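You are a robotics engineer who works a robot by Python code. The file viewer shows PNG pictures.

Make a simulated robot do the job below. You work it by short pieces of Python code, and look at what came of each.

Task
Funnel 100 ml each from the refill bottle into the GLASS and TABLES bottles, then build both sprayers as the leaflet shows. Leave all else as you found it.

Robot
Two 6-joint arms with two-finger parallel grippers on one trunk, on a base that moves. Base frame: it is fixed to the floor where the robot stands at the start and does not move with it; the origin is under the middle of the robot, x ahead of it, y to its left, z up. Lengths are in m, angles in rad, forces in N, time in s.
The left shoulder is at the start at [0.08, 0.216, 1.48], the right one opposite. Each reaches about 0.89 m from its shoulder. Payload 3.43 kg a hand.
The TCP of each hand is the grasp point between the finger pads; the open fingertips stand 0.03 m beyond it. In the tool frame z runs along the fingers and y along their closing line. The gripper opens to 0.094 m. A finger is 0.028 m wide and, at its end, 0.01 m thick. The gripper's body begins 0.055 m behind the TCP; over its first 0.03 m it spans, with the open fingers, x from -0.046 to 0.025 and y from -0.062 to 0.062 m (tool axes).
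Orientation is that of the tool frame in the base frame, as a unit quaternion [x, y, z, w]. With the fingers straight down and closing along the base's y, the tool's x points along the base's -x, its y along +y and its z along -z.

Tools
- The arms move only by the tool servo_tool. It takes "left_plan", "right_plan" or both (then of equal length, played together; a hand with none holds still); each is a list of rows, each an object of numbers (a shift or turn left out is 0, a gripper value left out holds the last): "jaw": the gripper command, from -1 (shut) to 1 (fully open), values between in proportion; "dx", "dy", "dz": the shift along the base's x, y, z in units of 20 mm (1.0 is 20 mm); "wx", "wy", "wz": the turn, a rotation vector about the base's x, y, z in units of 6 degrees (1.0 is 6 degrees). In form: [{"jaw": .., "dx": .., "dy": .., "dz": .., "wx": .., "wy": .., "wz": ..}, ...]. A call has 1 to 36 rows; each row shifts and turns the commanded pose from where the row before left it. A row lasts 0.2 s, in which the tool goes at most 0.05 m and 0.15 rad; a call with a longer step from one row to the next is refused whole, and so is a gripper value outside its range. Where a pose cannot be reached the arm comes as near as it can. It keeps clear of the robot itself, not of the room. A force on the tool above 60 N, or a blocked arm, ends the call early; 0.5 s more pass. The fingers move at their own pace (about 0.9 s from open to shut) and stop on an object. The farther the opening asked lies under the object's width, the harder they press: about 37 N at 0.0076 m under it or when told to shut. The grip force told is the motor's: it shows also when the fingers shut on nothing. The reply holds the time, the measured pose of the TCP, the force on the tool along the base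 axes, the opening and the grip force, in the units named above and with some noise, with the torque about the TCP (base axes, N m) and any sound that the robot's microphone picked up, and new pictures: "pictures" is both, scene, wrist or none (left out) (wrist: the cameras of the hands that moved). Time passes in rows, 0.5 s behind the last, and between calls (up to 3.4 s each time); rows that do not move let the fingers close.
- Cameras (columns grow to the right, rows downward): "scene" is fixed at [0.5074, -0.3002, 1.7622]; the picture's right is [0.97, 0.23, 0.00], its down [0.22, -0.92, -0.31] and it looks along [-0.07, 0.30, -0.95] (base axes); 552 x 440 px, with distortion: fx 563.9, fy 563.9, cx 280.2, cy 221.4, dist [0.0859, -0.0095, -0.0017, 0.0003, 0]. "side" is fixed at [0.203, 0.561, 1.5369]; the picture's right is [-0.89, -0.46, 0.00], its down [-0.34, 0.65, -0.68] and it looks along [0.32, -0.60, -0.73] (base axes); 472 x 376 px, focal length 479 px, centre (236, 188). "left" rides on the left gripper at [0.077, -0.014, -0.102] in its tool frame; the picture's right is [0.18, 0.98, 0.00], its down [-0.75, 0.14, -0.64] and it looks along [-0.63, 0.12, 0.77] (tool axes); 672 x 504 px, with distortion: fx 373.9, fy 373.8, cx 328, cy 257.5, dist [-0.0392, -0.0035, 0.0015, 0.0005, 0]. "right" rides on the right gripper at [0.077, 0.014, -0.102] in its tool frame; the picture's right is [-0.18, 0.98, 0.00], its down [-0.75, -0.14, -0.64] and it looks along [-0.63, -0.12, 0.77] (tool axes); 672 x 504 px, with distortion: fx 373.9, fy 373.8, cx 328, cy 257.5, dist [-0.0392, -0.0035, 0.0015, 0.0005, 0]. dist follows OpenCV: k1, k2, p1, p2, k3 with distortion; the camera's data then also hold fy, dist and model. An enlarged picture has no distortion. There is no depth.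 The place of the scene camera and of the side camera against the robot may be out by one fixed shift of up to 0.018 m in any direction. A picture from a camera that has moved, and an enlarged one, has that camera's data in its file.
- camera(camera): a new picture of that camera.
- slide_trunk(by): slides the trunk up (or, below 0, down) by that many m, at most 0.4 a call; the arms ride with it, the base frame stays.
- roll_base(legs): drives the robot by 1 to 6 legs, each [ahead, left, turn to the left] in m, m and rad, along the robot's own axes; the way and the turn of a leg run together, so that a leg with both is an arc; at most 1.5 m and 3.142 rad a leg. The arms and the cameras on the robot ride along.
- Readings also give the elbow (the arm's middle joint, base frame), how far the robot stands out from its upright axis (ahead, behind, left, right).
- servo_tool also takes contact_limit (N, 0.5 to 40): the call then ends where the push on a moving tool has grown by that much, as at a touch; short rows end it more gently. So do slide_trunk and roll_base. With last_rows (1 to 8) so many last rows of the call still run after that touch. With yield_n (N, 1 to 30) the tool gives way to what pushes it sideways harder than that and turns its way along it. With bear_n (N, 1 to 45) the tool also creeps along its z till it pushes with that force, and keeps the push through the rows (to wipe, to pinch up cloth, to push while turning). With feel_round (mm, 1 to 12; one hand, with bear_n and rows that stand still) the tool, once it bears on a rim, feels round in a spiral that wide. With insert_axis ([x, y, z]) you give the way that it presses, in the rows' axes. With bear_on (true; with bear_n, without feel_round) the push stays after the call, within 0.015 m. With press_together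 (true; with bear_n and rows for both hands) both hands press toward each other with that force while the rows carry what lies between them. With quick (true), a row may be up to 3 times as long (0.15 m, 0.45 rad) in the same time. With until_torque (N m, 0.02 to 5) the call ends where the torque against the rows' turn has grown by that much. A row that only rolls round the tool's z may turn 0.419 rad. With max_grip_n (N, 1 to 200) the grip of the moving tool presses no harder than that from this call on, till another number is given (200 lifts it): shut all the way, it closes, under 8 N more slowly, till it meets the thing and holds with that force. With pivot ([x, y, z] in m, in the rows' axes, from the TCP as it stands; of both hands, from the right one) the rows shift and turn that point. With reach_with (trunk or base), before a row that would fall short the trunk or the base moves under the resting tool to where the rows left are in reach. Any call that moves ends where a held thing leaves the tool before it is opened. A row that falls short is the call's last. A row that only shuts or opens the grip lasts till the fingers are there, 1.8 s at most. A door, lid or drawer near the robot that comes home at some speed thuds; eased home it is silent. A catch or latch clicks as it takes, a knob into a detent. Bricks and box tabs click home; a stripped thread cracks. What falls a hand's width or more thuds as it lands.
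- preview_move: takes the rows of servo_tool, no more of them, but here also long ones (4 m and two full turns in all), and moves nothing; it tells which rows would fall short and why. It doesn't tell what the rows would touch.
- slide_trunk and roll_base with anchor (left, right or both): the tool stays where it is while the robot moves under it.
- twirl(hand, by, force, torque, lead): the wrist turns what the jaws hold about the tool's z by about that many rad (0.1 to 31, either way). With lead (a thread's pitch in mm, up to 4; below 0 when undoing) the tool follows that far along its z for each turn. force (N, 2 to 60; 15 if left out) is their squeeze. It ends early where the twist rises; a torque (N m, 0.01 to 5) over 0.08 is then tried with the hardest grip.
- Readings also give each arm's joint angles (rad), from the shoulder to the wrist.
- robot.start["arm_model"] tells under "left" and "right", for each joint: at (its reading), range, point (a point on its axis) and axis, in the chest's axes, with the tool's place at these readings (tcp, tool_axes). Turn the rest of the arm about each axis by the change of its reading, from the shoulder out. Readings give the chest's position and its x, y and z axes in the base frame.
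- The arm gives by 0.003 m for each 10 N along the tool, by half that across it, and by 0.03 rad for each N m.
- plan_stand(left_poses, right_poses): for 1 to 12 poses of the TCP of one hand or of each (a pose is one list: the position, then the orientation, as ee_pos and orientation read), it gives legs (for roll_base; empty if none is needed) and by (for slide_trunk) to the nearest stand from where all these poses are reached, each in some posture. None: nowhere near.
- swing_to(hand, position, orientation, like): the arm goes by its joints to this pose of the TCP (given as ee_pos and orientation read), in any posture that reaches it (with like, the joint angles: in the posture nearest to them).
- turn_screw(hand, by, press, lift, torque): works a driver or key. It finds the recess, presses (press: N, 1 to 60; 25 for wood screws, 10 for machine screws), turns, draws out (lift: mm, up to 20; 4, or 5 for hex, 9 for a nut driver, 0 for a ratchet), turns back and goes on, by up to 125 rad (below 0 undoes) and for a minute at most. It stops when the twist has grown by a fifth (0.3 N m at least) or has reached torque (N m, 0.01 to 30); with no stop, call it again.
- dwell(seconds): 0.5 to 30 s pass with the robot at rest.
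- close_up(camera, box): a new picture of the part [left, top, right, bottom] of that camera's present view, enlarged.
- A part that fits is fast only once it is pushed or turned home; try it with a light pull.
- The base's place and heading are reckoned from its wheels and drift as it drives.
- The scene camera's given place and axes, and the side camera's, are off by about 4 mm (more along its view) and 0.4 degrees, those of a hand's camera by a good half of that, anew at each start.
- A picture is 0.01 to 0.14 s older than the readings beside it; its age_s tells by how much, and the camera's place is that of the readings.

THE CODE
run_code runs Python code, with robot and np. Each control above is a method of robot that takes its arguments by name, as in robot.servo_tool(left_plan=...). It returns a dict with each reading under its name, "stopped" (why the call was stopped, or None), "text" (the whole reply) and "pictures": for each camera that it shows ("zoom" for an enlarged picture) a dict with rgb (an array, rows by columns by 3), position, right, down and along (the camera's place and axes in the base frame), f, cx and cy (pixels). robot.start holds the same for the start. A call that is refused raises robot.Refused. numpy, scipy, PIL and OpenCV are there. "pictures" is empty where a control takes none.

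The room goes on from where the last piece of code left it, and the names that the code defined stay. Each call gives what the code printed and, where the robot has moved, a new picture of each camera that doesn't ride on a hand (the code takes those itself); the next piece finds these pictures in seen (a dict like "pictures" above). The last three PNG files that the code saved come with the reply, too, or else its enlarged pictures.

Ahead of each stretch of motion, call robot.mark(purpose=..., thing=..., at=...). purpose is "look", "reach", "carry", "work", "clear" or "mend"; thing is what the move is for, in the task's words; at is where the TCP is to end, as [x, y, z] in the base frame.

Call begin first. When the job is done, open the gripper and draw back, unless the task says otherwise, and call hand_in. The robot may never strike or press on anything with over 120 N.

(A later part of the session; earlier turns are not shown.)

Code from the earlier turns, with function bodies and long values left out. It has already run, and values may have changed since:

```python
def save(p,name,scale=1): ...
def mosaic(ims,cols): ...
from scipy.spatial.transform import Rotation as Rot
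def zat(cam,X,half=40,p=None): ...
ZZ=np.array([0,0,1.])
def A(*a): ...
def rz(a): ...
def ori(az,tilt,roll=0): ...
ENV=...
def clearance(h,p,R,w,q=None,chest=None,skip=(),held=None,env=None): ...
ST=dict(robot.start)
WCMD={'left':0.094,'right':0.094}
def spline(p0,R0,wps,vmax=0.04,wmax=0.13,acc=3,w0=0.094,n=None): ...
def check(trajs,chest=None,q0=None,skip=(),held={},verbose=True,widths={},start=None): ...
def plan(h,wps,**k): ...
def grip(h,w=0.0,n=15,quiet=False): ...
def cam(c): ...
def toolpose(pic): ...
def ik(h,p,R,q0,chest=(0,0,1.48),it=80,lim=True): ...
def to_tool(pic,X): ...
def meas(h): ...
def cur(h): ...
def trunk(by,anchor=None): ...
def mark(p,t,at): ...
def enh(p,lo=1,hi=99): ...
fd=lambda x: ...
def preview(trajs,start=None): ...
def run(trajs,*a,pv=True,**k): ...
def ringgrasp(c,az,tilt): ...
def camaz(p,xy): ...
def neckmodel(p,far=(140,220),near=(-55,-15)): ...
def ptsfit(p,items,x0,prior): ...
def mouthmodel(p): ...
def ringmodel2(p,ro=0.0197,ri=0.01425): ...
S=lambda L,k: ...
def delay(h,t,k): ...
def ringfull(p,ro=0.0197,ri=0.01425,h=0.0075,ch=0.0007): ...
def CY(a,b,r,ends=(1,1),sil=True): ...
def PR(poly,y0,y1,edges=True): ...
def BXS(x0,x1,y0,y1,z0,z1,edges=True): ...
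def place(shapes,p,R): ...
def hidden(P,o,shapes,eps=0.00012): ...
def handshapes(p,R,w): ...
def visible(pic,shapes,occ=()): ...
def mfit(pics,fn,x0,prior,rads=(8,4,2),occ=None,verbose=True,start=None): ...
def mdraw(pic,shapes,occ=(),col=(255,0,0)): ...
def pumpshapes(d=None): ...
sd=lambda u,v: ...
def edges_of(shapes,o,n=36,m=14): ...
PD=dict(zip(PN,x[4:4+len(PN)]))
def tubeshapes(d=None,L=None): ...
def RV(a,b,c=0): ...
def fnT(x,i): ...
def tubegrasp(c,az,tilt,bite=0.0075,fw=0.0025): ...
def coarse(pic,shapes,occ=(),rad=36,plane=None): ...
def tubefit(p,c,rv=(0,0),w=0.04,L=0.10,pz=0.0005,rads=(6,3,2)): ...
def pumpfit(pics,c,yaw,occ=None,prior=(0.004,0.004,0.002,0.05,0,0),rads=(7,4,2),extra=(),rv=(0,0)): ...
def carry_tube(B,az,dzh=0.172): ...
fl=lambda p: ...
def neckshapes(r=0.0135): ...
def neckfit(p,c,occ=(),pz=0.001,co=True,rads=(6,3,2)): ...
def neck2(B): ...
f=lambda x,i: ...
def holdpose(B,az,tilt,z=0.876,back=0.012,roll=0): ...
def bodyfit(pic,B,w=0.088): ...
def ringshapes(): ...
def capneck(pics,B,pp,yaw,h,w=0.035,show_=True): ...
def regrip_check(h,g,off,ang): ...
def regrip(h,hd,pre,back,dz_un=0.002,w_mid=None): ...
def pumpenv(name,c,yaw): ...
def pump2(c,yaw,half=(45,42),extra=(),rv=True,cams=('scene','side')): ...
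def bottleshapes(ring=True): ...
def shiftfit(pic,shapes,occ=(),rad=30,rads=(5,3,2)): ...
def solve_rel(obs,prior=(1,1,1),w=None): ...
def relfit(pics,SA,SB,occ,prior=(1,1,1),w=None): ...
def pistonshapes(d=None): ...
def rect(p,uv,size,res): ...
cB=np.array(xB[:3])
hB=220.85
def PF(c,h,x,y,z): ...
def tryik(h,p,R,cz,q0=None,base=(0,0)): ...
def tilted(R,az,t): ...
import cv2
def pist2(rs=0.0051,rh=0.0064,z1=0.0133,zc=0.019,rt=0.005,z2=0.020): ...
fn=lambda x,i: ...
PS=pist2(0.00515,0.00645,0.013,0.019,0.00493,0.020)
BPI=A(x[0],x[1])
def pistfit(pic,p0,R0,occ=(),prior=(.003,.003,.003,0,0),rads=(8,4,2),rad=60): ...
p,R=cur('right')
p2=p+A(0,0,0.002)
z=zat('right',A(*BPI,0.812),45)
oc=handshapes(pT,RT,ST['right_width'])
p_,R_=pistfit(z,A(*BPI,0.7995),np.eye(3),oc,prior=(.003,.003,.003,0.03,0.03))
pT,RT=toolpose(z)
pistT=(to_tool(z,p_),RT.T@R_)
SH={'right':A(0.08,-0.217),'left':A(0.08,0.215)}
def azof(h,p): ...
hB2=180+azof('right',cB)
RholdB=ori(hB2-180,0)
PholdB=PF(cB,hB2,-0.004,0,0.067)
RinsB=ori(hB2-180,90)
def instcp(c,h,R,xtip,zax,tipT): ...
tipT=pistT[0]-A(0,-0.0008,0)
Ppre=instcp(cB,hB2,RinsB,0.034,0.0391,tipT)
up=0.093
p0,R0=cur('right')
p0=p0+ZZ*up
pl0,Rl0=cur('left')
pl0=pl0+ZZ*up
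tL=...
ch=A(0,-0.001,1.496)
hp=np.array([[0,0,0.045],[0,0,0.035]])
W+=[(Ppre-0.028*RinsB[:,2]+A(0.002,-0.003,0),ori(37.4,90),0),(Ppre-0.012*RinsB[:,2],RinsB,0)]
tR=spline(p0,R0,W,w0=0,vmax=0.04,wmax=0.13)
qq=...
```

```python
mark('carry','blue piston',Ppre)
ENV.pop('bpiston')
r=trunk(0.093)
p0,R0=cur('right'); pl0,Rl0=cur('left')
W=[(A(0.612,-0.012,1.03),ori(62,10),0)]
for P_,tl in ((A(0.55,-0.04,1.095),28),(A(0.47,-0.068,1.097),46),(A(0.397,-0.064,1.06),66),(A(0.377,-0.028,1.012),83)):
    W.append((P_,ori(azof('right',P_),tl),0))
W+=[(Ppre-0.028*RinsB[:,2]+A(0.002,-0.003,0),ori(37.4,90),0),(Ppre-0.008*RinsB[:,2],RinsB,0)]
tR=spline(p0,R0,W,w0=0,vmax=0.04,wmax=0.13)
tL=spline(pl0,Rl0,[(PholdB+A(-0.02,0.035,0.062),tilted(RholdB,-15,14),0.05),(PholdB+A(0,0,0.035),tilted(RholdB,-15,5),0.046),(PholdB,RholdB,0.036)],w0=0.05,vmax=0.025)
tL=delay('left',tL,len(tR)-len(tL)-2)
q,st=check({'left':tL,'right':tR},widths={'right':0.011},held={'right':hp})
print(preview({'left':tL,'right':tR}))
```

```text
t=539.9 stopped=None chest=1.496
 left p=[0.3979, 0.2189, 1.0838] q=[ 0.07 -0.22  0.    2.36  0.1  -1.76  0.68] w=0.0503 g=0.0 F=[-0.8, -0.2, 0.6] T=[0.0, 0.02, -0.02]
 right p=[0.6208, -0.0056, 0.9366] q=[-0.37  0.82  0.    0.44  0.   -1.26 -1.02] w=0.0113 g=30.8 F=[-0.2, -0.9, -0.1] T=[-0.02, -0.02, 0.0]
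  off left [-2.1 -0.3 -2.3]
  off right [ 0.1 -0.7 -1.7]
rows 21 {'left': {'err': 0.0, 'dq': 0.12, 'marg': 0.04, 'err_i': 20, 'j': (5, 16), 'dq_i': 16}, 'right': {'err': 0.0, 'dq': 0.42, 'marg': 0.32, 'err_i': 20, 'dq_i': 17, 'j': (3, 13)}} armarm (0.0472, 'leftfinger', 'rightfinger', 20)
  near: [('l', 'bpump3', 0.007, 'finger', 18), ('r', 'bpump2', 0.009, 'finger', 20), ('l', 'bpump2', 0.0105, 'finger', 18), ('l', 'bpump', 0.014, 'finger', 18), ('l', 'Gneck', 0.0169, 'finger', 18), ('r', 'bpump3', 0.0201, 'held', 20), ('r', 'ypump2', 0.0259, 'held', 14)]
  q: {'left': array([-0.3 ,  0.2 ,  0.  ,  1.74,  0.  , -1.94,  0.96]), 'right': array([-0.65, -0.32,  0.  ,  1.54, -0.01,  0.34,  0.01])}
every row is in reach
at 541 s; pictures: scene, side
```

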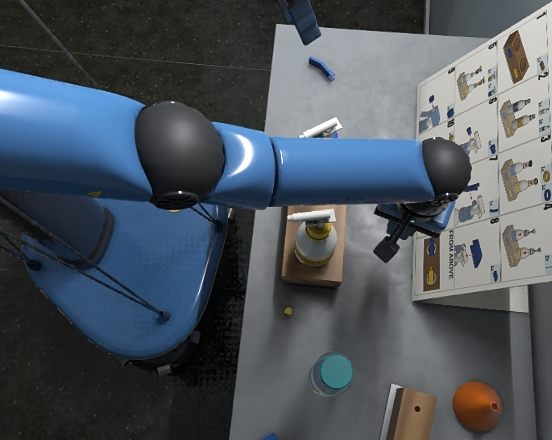

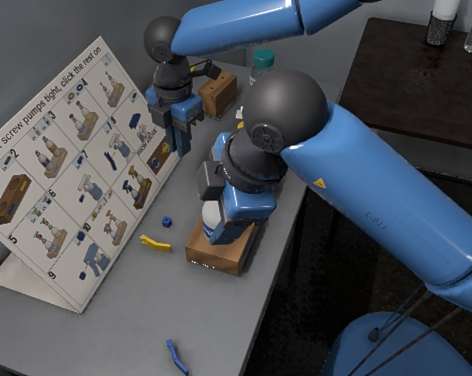

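```python
def inplane(h,t,i0,i1=None):
    out=list(t)
    for i in range(i0,i1 or len(t)):
        P_,R_,w=t[i]; out[i]=(P_,ori(azof(h,P_),np.rad2deg(np.arccos(np.clip(-R_[2,2],-1,1)))),w)
    return out
tR2=inplane('right',tR,11,len(tR)-1)
print(max(Rot.from_matrix(b[1]@a[1].T).magnitude() for a,b in zip(tR2[:-1],tR2[1:])))
q,st=check({'left':tL,'right':tR2},widths={'right':0.011},held={'right':hp})
r=run({'left':tL,'right':tR2})
pl=cam('left'); pr=cam('right'); Xb=PF(cB,hB,0.025,0,0.042)
zl=zat('left',PF(cB,hB,0.02,0,0.055),110,pl); zr=zat('right',Xb,70,pr); zs=zat('side',Xb,45); zc=zat('scene',Xb,45)
save(mosaic([pl['rgb'],pr['rgb'],enh(zl)['rgb'],enh(zr)['rgb'],enh(zs)['rgb'],enh(zc)['rgb']],2),'a.png')
```

```text
0.12868309802049607
rows 21 {'left': {'err': 0.0, 'dq': 0.12, 'marg': 0.04, 'err_i': 20, 'j': (5, 16), 'dq_i': 16}, 'right': {'err': 0.0, 'dq': 0.29, 'marg': 0.32, 'err_i': 20, 'dq_i': 14, 'j': (3, 13)}} armarm (0.0472, 'leftfinger', 'rightfinger', 20)
  near: [('l', 'bpump3', 0.007, 'finger', 18), ('r', 'bpump2', 0.009, 'finger', 20), ('l', 'bpump2', 0.0105, 'finger', 18), ('l', 'bpump', 0.014, 'finger', 18), ('l', 'Gneck', 0.0169, 'finger', 18), ('r', 'bpump3', 0.0201, 'held', 20), ('r', 'ypump2', 0.0259, 'held', 14)]
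  q: {'left': array([-0.3 ,  0.2 ,  0.  ,  1.74,  0.  , -1.94,  0.96]), 'right': array([-0.65, -0.32,  0.  ,  1.54, -0.01,  0.34,  0.01])}
t=549.5 stopped=None chest=1.496
 left p=[0.4805, 0.09, 1.0238] q=[-0.3   0.2   0.    1.74  0.   -1.94  0.96] w=0.0363 g=0.2 F=[0.1, 0.8, 0.1] T=[0.02, 0.03, -0.02]
 right p=[0.4076, 0.0365, 0.9974] q=[-0.66 -0.32  0.    1.54  0.04  0.35 -0.04] w=0.0113 g=30.0 F=[0.4, -0.1, 0.2] T=[-0.01, 0.01, 0.02]
  off(mm,deg) left [ 0.2 -1.6 -2. ] [-0.03 -0.25 -0.08]
  off(mm,deg) right [-0.5  0.5 -1.3] [-0.25 -0.26 -0.36]
at 551 s; pictures: scene, side, a.png
```

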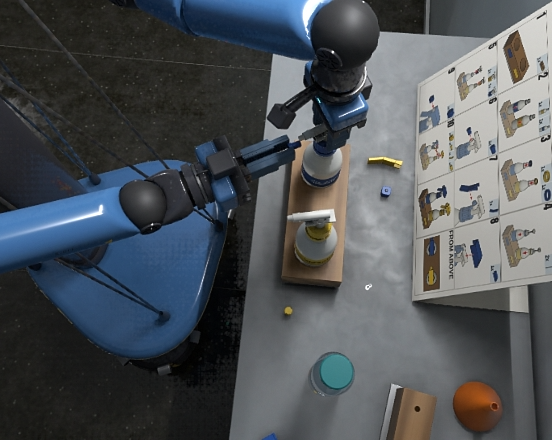

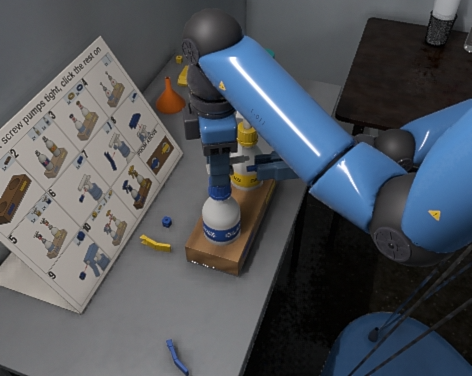

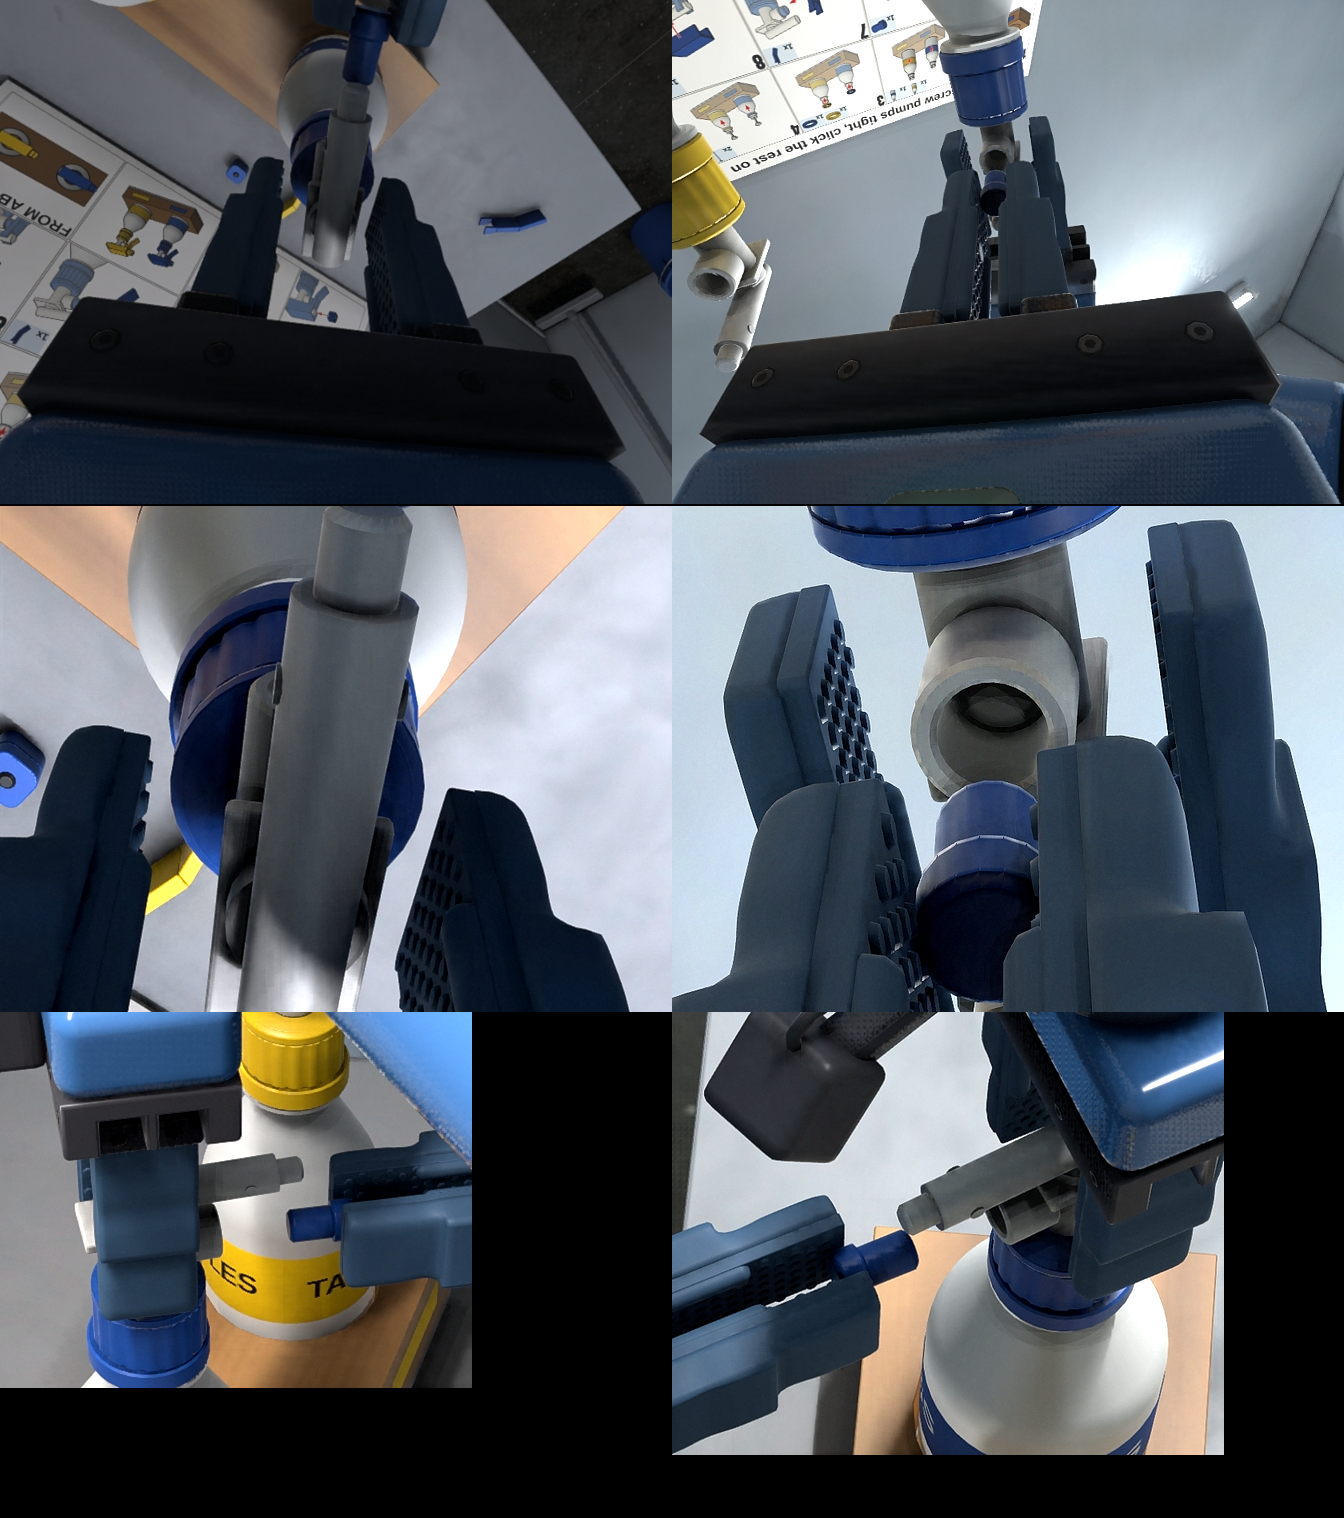

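```python
def hands(pic=None):
    o=[]
    for h in('left','right'):
        p,R=toolpose(pic) if pic is not None and pic['cam']==h else meas(h)
        o+=handshapes(p,R,ST[h+'_width'])
    return o
def pfit1(pic,c,yaw,prior=(.003,.003,.002,0.06,0,0),occ=None,S=None,rads=(8,4,2),rad=50):
    S=S or pumpshapes(); occ=hands(pic) if occ is None else occ
    d,_=shiftfit(pic,place(S,np.array(c),rz(yaw)),occ,rad=rad)
    fn=lambda x,i:place(S,np.array(c)+x[:3],RV(x[4],x[5])@rz(yaw+np.rad2deg(x[3])))
    x=mfit([pic],fn,[0]*6,prior,rads=rads,occ=[occ],start=np.r_[d,0,0,0])
    return np.array(c)+x[:3],yaw+np.rad2deg(x[3]),mdraw(enh(pic),fn(x,0),occ)
zl2=zat('left',PF(cB,hB,0.015,0,0.055),150,pl)
c1,h1,v1=pfit1(zl2,cB,hB); print(c1,h1,'plate centre in tool',to_tool(zl2,PF(c1,h1,-0.004,0,0.049)),'tool x az',np.rad2deg(np.arctan2(*toolpose(zl2)[1][1::-1,0]))%360)
c2,h2,v2=pfit1(zr,cB,hB); print(c2,h2)
c3,h3,v3=pfit1(zs,cB,hB); print(c3,h3)
c4,h4,v4=pfit1(zc,cB,hB); print(c4,h4)
save(mosaic([v['rgb'] for v in(v1,v2,v3,v4)],2),'a.png')
```

```text
mfit median px 0.49 n 227
[0.4795 0.0886 0.9584] 220.8187325681641 plate centre in tool [-0.0016  0.0012  0.0147] tool x az 217.61717141492804
mfit median px 0.54 n 105
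[0.4788 0.0895 0.9598] 220.33311873176993
mfit median px 0.45 n 169
[0.4768 0.0901 0.9592] 221.604814075154
mfit median px 0.40 n 150
[0.4766 0.0889 0.9583] 220.9573119568139
at 554 s; pictures: a.png
```

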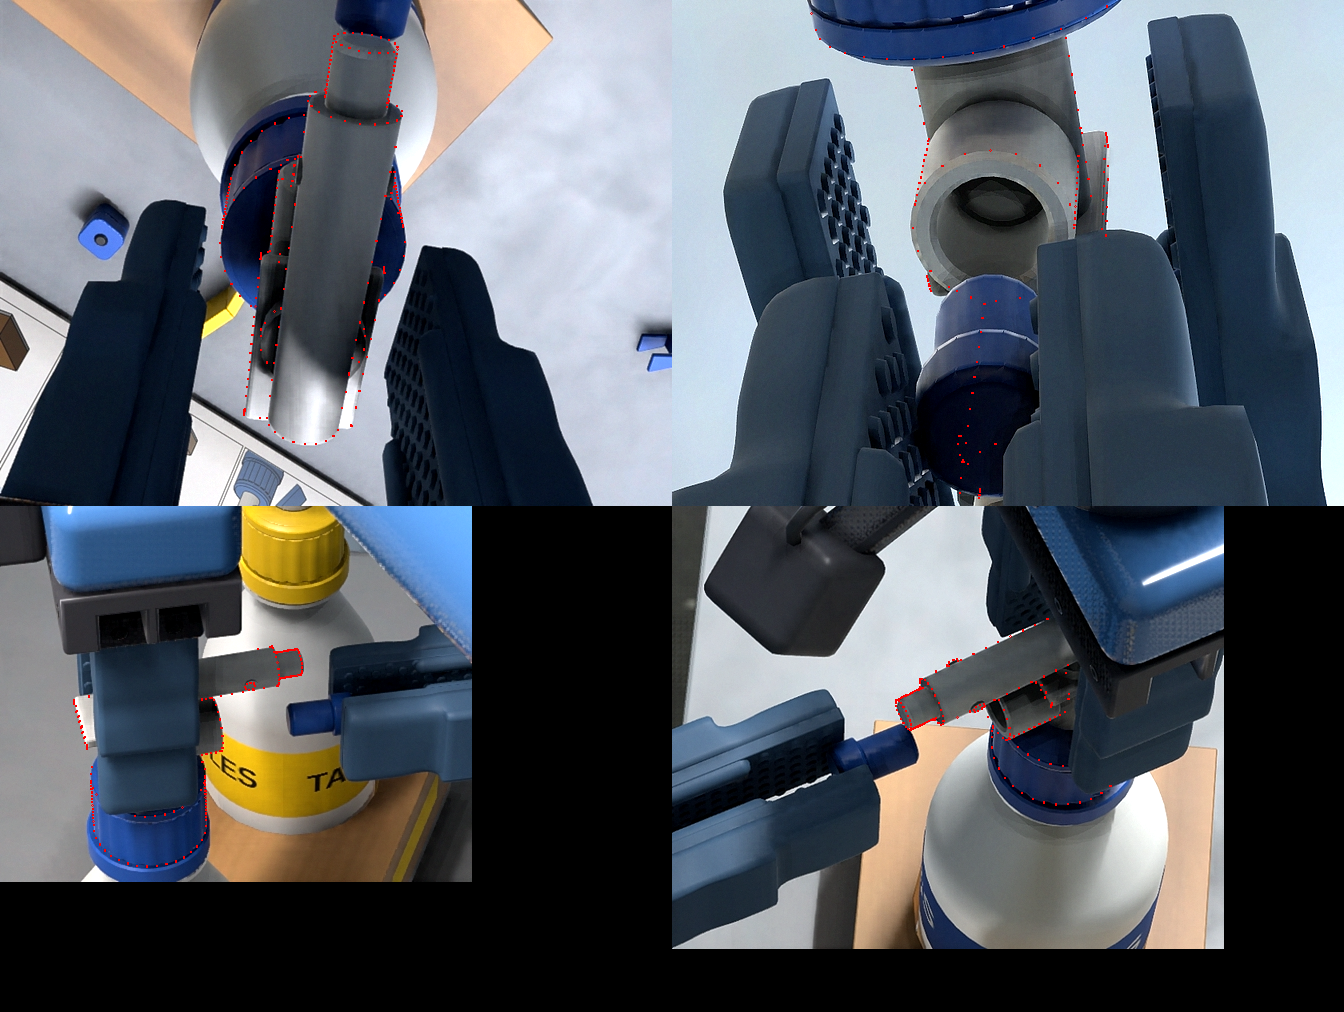

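```python
p,R=cur('left'); p2=p+R@A(0,0.0016,-0.003)
mark('reach','blue pump (steady it)',p2)
r=run({'left':[(p2,R,0.028),(p2,R,0.025)]},quiet=True,free=False)
r=grip('left',0.0,200)
def boreshapes():
    g=type('g',(),PD); S=pumpshapes()
    return S
Xb=PF(cB,hB2,0.028,0,0.042)
zr=zat('right',Xb,60); zs=zat('side',Xb,32); zc=zat('scene',Xb,32); zl=zat('left',PF(cB,hB2,0.03,0,0.055),140)
save(mosaic([enh(z_)['rgb'] for z_ in(zr,zl,zs,zc)],2),'a.png')
```

```text
t=556.0 stopped=None chest=1.496
 left p=[0.4792, 0.0928, 1.026] q=[-0.3   0.2   0.    1.75  0.   -1.95  0.96] w=0.0186 g=37.1 F=[-0.8, 0.0, 0.9] mean=[-0.19, -0.09, 0.01] T=[-0.01, -0.02, 0.03]
at 557 s; pictures: scene, side, a.png
```

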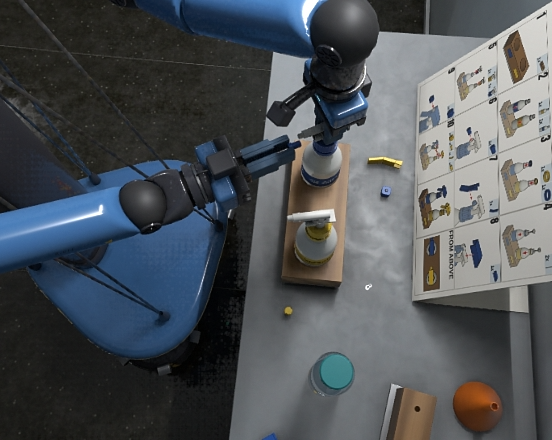

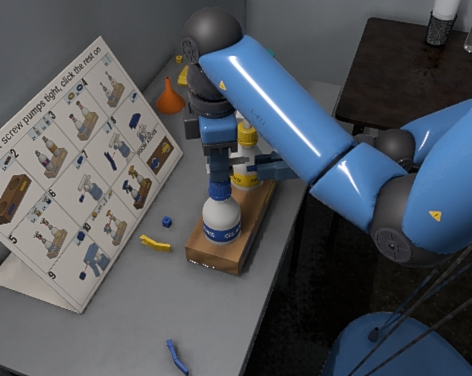

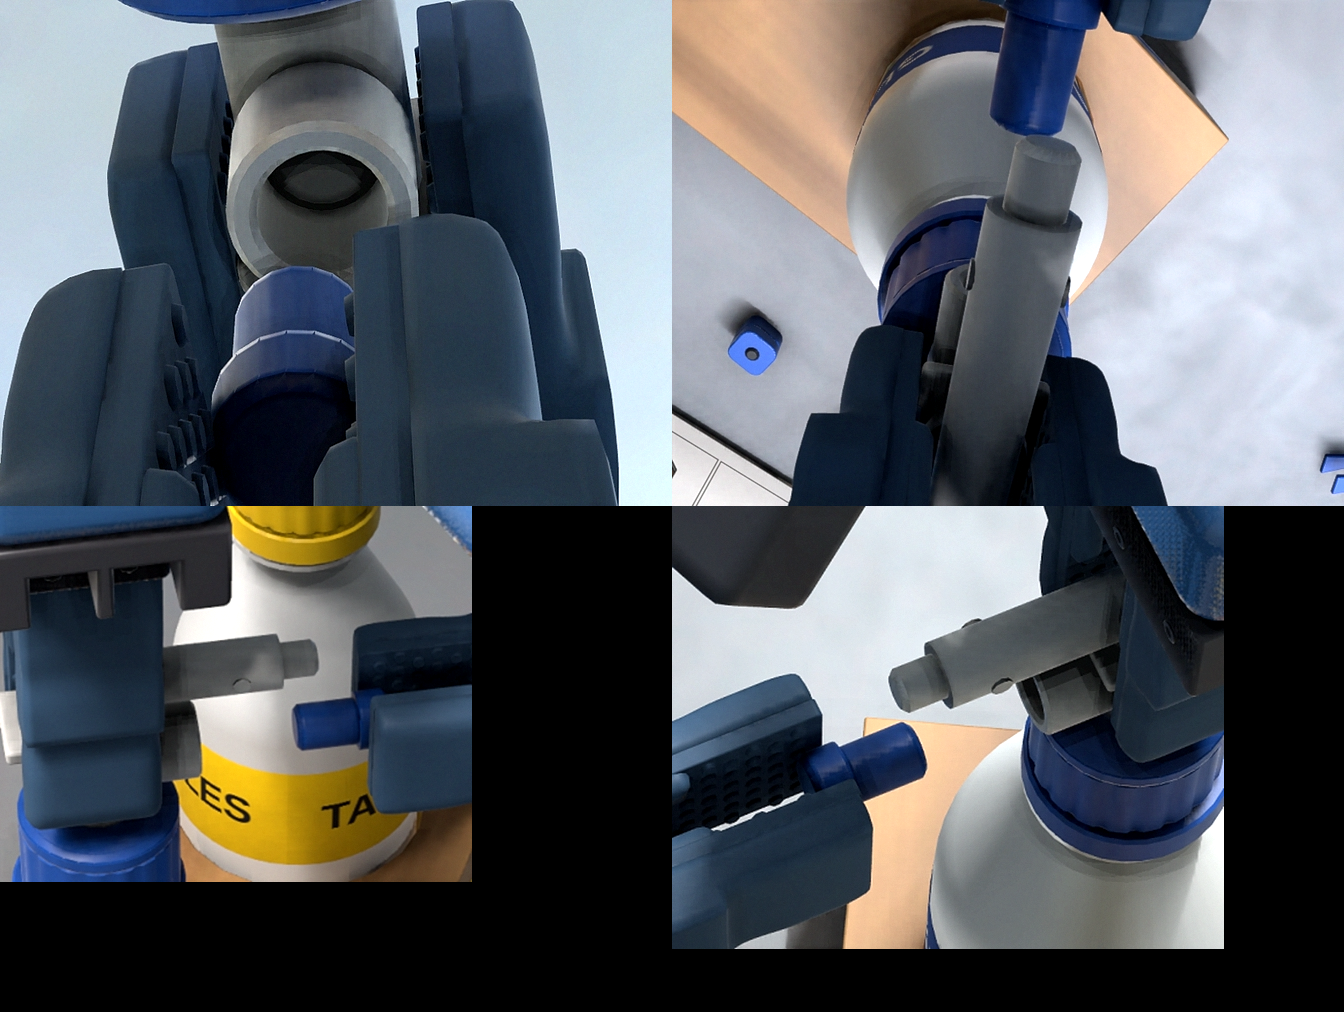

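```python
def pump3(xb=0.0219,rb=0.0084,zb=0.0391,ri=0.0065,xa1=0.0399,ra=0.006,za=0.0594,xt=0.0475,rt=0.0039,xpin=0.0307):
    g=type('g',(),PD)
    return [CY((0,0,0),(0,0,g.hc),g.rc,ends=(0,1)),CY((0,0,g.hc),(0,0,g.zp+0.0035),g.rs,ends=(0,0)),CY((0,0,zb),(xb-0.0007,0,zb),rb,ends=(0,1)),CY((xb-0.0003,0,zb),(xb,0,zb),ri,ends=(0,1),sil=False),BXS(g.xp0,g.xp1,-g.wp,g.wp,g.zp-g.tp,g.zp),
            CY((g.xa0,0,za),(xa1,0,za),ra),CY((xa1,0,za),(xt-0.0007,0,za),rt,ends=(0,1)),CY((xt-0.0007,0,za),(xt,0,za),rt-0.0008,ends=(0,1),sil=False),CY((xpin,-ra-0.0007,za),(xpin,ra+0.0007,za),0.0015,sil=False)]
def pist3(zb=0.001,rs=0.00515):
    return [CY((0,0,0),(0,0,zb),rs-0.0009,ends=(1,0),sil=False),CY((0,0,zb),(0,0,0.013),rs,ends=(1,0)),CY((0,0,0.013),(0,0,0.019),0.00645,ends=(1,1)),CY((0,0,0.019),(0,0,0.020),0.00493,ends=(0,1),sil=False)]
def RV3(v): return Rot.from_rotvec(v).as_matrix()
def jointfit(pics,SP,c,yaw,SQ,q,Rq,prot=(0.02,0.02,0.02),ptilt=0.01,ex0=(),exs=(),rads=(6,3,2),occ=None,rad=45,verbose=True,extra_occ=()):
    "pump (c,yaw) and a part (q,Rq); each picture has its own common shift. SP,SQ: shapes or functions of the extras"
    n=len(pics); occ=occ or [hands(p)+list(extra_occ) for p in pics]; c=np.array(c,float); q=np.array(q,float); ne=len(ex0)
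    gP=SP if callable(SP) else (lambda e:SP); gQ=SQ if callable(SQ) else (lambda e:SQ)
    st=np.zeros(12+3*n+ne); st[12+3*n:]=ex0; obs=[]
    for i,p in enumerate(pics):
        A_=place(gP(ex0),c,rz(yaw)); B_=place(gQ(ex0),q,Rq)
        da,ra=shiftfit(p,A_,occ[i]+B_,rad=rad); db,rb=shiftfit(p,place(B_,da,np.eye(3)),occ[i]+place(A_,da,np.eye(3)),rad=rad)
        st[12+3*i:15+3*i]=da; obs.append((db,rb))
    d,res=solve_rel(obs,(0.003,0.003,0.003)); st[6:9]=d
    if verbose: print('first rel',np.round(d*1000,1),res,'pic shifts',np.round(st[12:12+3*n].reshape(-1,3)*1000,1).tolist())
    def poses(x,i=None):
        s=x[12+3*i:15+3*i] if i is not None else 0
        return c+x[:3]+s,RV3(x[3:6])@rz(yaw),q+x[:3]+x[6:9]+s,RV3(x[9:12])@Rq
    def fn(x,i):
        a,Ra,b,Rb=poses(x,i); e=x[12+3*n:]; return place(gP(e),a,Ra)+place(gQ(e),b,Rb)
    x0=np.zeros_like(st); x0[12+3*n:]=ex0
    x=mfit(pics,fn,x0,[.003]*3+[ptilt,ptilt,0.03]+[.005]*3+list(prot)+[.0012]*(3*n)+list(exs),rads=rads,occ=occ,start=st,verbose=verbose)
    a,Ra,b,Rb=poses(x); rel=Ra.T@(b-a); Rrel=Ra.T@Rb
    out=dict(c=a,Rc=Ra,yaw=np.rad2deg(np.arctan2(Ra[1,0],Ra[0,0]))%360,q=b,Rq=Rb,rel=rel,Rrel=Rrel,ex=x[12+3*n:],x=x,views=[mdraw(enh(p),fn(x,i),occ[i])['rgb'] for i,p in enumerate(pics)])
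    if verbose: print('pump',np.round(a,4),round(out['yaw'],2),'up',np.round(Ra[:,2],4),'| part in pump frame mm',np.round(rel*1000,2),'extras',np.round(out['ex']*1000,2))
    return out
pm,Rm=meas('right'); q0=pm+Rm@tipT; Rq0=Rm@pistT[1]
J=jointfit([zr,zl,zs,zc],lambda e:pump3(*e[:10]),cB+A(0,0.001,0),hB2,lambda e:pist3(e[10]),q0,Rq0,ex0=(0.0219,0.0084,0.0391,0.0065,0.0399,0.006,0.0594,0.0475,0.0039,0.0307,0.001),exs=(.0005,.0003,.0004,.0005,.0004,.0002,.0002,.0005,.0002,.0005,.0004))
print(J['Rrel'][:,2]); save(mosaic(J['views'],2),'a.png')
```

```text
first rel [-0.4 -1.4 -0.5] [np.float64(0.14), np.float64(0.27), np.float64(0.14), np.float64(0.18)] pic shifts [[0.1, -1.0, 1.0], [1.0, 0.6, 0.5], [-0.4, -0.4, 0.2], [-0.9, -0.6, -0.3]]
mfit median px 0.46 n 841
pump [0.4772 0.0898 0.9601] 217.12 up [ 0.0016 -0.0034  1.    ] | part in pump frame mm [43.87  1.44 37.56] extras [21.99  8.49 39.36  6.41 39.74  5.96 59.45 47.62  3.94 30.82  0.63]
[1.     0.004  0.0084]
at 557 s; pictures: a.png
```

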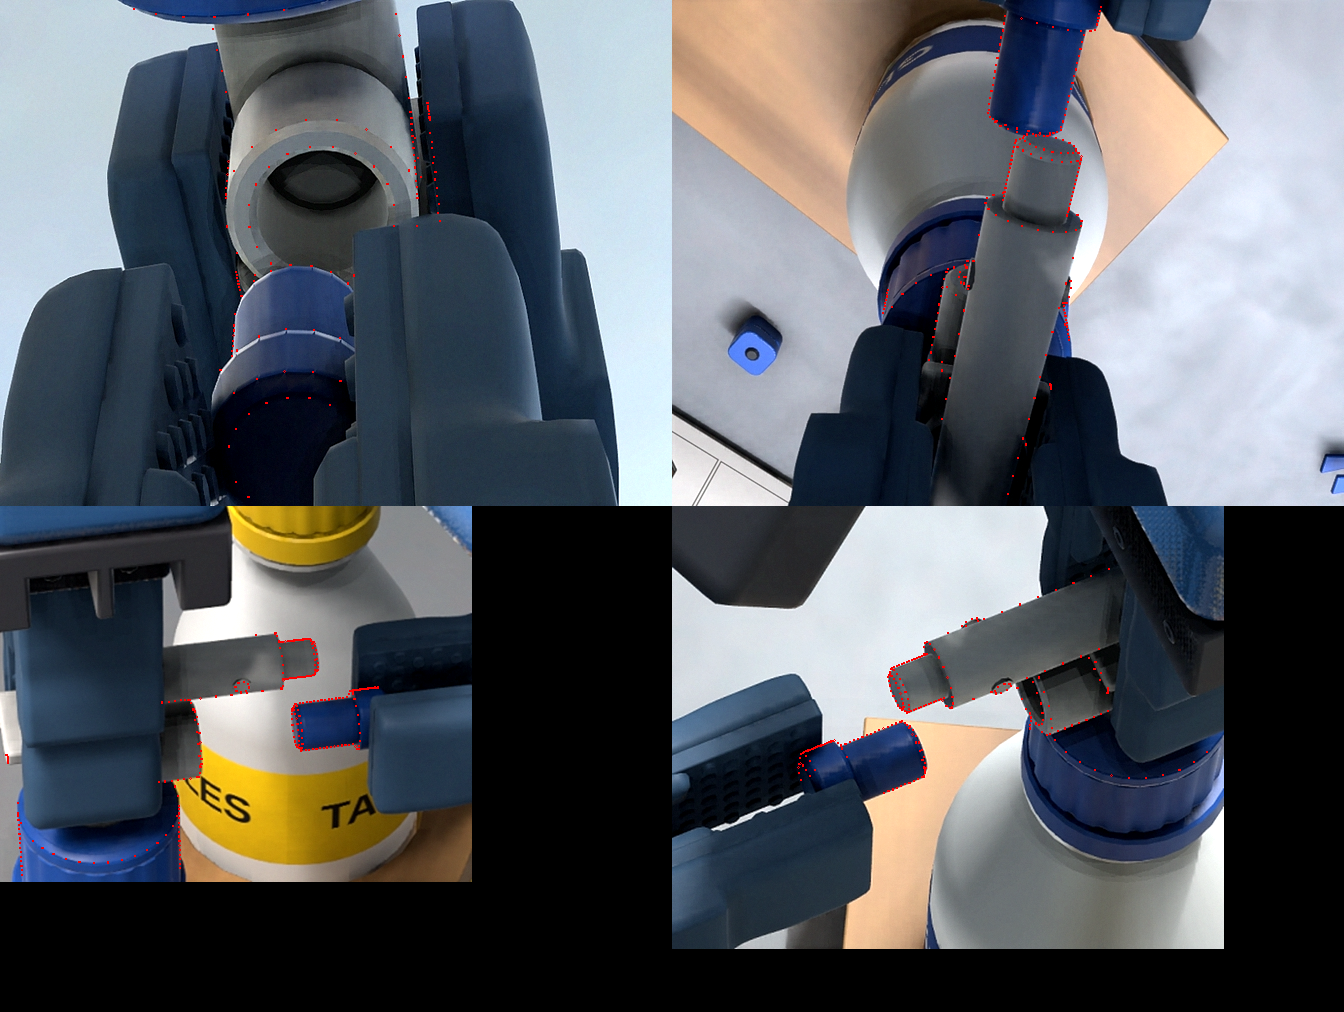

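```python
PEX=J['ex'][:10].copy(); SPUMP=pump3(*PEX); SPIST=pist3(0.0007); ZB=PEX[2]; ZA=PEX[6]
def goto_rel(h,J,target,vmax=0.008,dR=None):
    d=J['Rc']@(np.array(target)-J['rel']); p,R=cur(h)
    return plan(h,[(p+d,R if dR is None else dR@R)],vmax=vmax,acc=2),d
t,d=goto_rel('right',J,(0.0245,0,ZB)); print(len(t),d)
r=run({'right':t},free=False)
def four(c,h,X=(0.026,0,0.044),hs=(60,140,30,30),cams=('right','left','side','scene')):
    Xw=PF(c,h,*X); return [zat(k,Xw,s) for k,s in zip(cams,hs)]
pics=four(J['c'],J['yaw'])
J=jointfit(pics,SPUMP,J['c'],J['yaw'],SPIST,J['q']+d,J['Rq'])
print(J['Rrel'][:,2]); save(mosaic(J['views'],2),'a.png')
```

```text
4 [0.0146 0.0128 0.0018]
t=562.1 stopped=None chest=1.496
 right p=[0.4234, 0.0504, 1.0005] q=[-0.67 -0.27  0.    1.51  0.06  0.33 -0.06] w=0.0113 g=29.9 F=[-0.6, -0.6, -0.7] T=[0.04, -0.01, -0.03]
  off(mm,deg) right [0.9 1.4 0.4] [-0.1  -0.15 -0.33]
first rel [1.5 1.2 0.8] [np.float64(0.35), np.float64(1.17), np.float64(0.65), np.float64(1.94)] pic shifts [[0.5, -0.9, 0.0], [0.9, 0.3, 0.3], [-0.7, 0.2, -0.5], [-0.7, -1.1, -0.5]]
mfit median px 0.52 n 664
pump [0.4772 0.0897 0.9607] 217.32 up [-0.0003 -0.0049  1.    ] | part in pump frame mm [23.06 -0.09 40.23] extras []
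[0.9999 0.0014 0.0101]
at 563 s; pictures: scene, side, a.png
```

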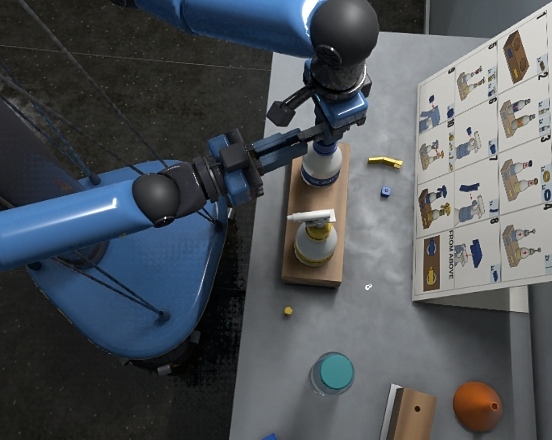

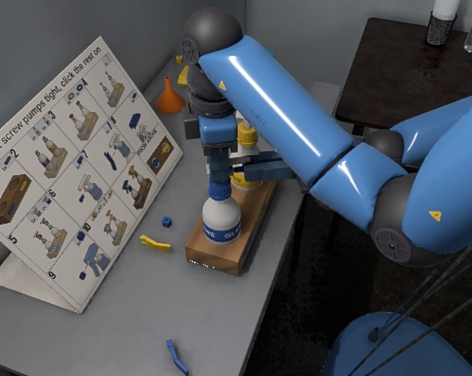

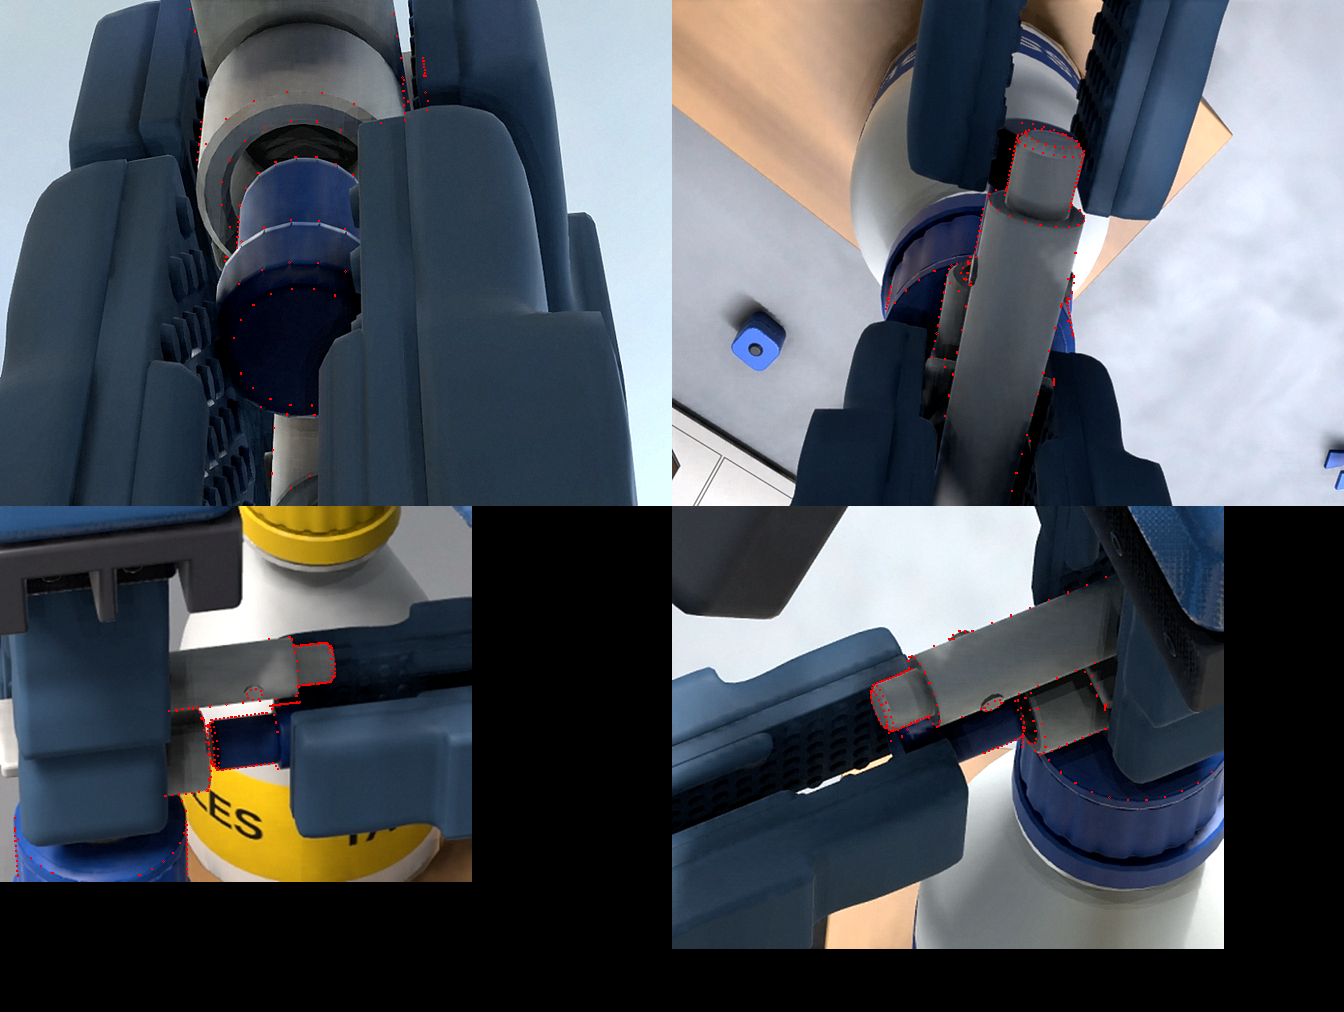

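```python
BORE=[CY((0,0,ZB),(PEX[0]-0.0007,0,ZB),PEX[1],ends=(0,1)),CY((PEX[0]-0.0003,0,ZB),(PEX[0],0,ZB),PEX[3],ends=(0,1),sil=False),CY((PEX[0]-0.0012,0,ZB),(PEX[0]-0.0008,0,ZB),0.0056,ends=(0,1),sil=False)]
zr=pics[0]; oc=hands(zr)
SQ=place(SPIST,J['q'],J['Rq'])
db,rb=shiftfit(zr,SQ,oc,rad=40); SQ2=place(SQ,db,np.eye(3))
SB=place(BORE[:2],J['c'],J['Rc']); da,ra=shiftfit(zr,SB,oc+SQ2,rad=40,rads=(10,5,3,2))
print(np.round(J['Rc'].T@(db-da)*1000,2),np.round(J['Rc'].T@ra,2))
save(mosaic([mdraw(mdraw(enh(zr),place(SB,da,np.eye(3)),oc+SQ2),SQ2,oc,col=(0,255,0))['rgb'],enh(zr)['rgb'],cv2.resize(enh(pics[2])['rgb'],(672,535)),enh(pics[3])['rgb']],2),'a.png')
```

```text
[-0.14 -0.05 -0.23] [-0.89  0.09  0.44]
at 563 s; pictures: a.png
```

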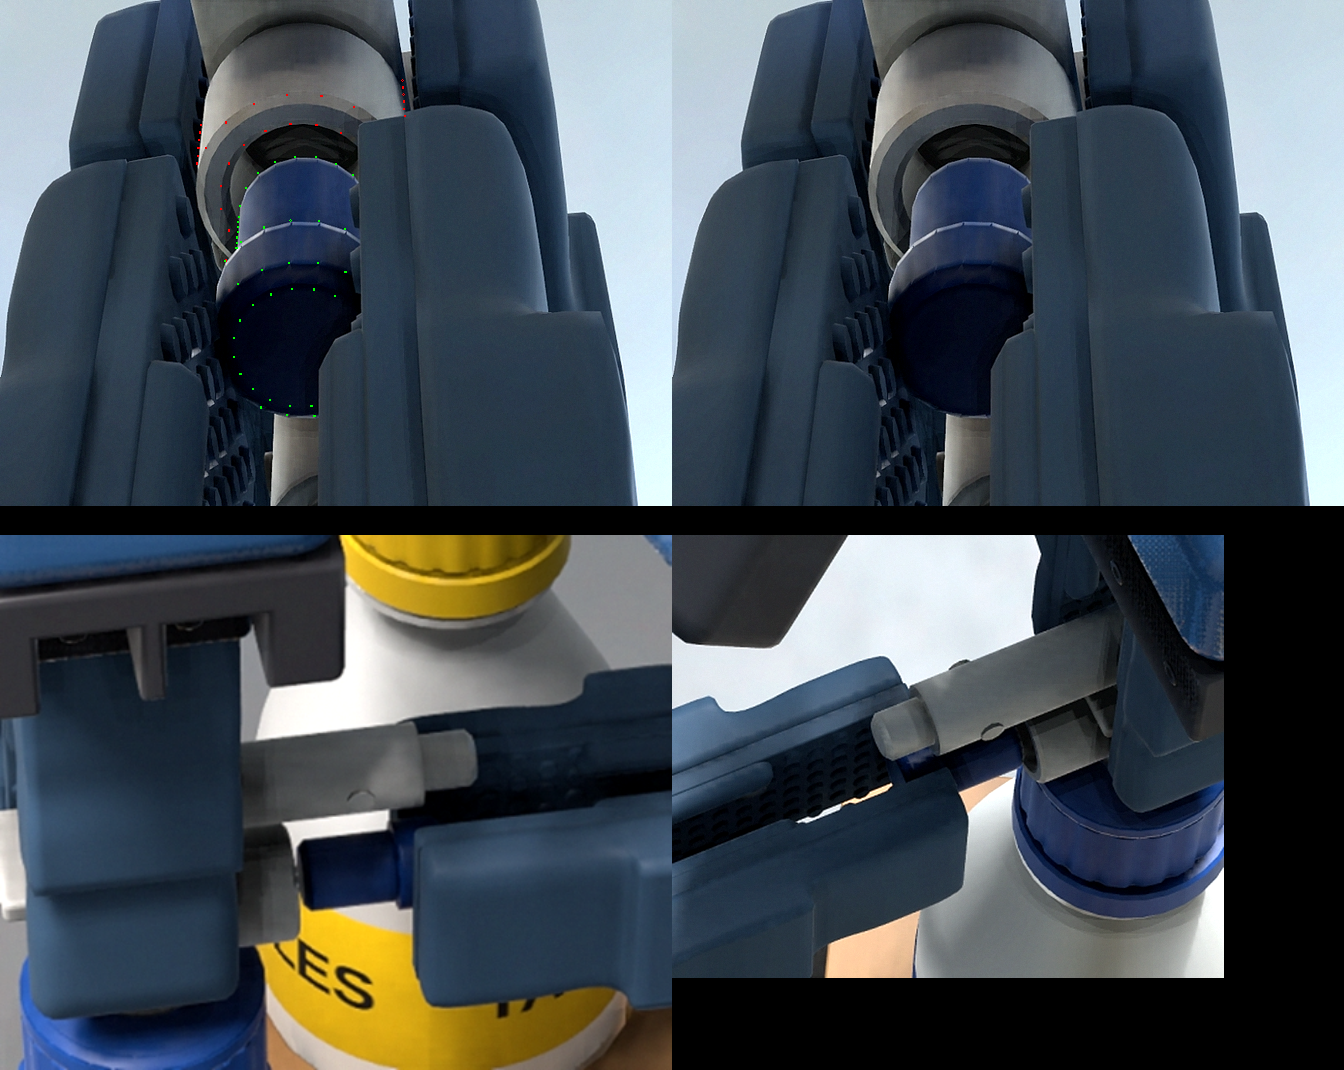

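```python
def push_rows(h,d_lat,dist,axis,step=0.002,first=0.0005):
    p,R=cur(h); n=int(np.ceil(dist/step)); T=[(p+d_lat+axis*first,R,WCMD[h])]
    T+=[(p+d_lat+axis*(first+(dist-first)*(i+1)/n),R,WCMD[h]) for i in range(n)]
    return T
ax=-J['Rc'][:,0]; pm0=meas('right')[0]; plm0=meas('left')[0]
mark('work','blue piston',cur('right')[0]+0.014*ax)
t=push_rows('right',J['Rc']@A(0,0.0001,-0.0006),0.019,ax)
r=run({'right':t},contact_limit=10,free=False); print(r['text'][:900])
print('adv',(meas('right')[0]-pm0)@ax, 'left moved',(meas('left')[0]-plm0)@ax)
pics=four(J['c'],J['yaw']); save(mosaic([enh(z_)['rgb'] for z_ in pics],2),'a.png')
```

```text
t=566.1 stopped=None chest=1.496
 right p=[0.4352, 0.0583, 0.9995] q=[-0.66 -0.23  0.    1.48  0.05  0.32 -0.06] w=0.0113 g=30.3 F=[-5.5, -4.7, 0.8] T=[0.0, 0.02, 0.0]
 heard: snap
  off(mm,deg) right [-2.5 -2.1 -0.1] [-0.15 -0.   -0.33]
time: 566.1
left_ee_pos: [0.4807, 0.0938, 1.0276]
left_orientation: [-0.322, 0.947, -0.001, 0.002]
left_force: [4.3, 4.8, -0.8]
left_wrist_torque: [0.03, 0.03, -0.03]
left_width: 0.0186
left_gripper_force: 36.9
left_joint angles: [-0.297, 0.202, 0.0, 1.749, -0.002, -1.944, 0.953]
left_elbow: [0.1854, 0.184, 1.1489]
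right_ee_pos: [0.4352, 0.0583, 0.9995]
right_orientation: [-0.227, 0.67, 0.224, 0.67]
right_force: [-5.5, -4.7, 0.8]
right_wrist_torque: [0.0, 0.02, 0.0]
right_width: 0.0113
right_gripper_force: 30.3
right_joint angles: [-0.665, -0.227, 0.0, 1.478, 0.054, 0.319, -0.056]
right_elbow: [0.0431, -0.2455, 1.1346]
right joints allow a turn about the tool's z of: [2.967, -2.967]
trunk travel left (down, up): [-0.829, 0.011]
robot x, y, heading: [0.0016, 0.0014, -0.001]
stands out: [0.529, 0.332, 0.304, 0.319]
chest position: [0.0, -0.0003, 1.4964]
chest axes: [[1.0, -0.0001, 0.0001],
adv 0.014170364558989412 left moved 0.0018042603588542664
at 567 s; pictures: scene, side, a.png
```

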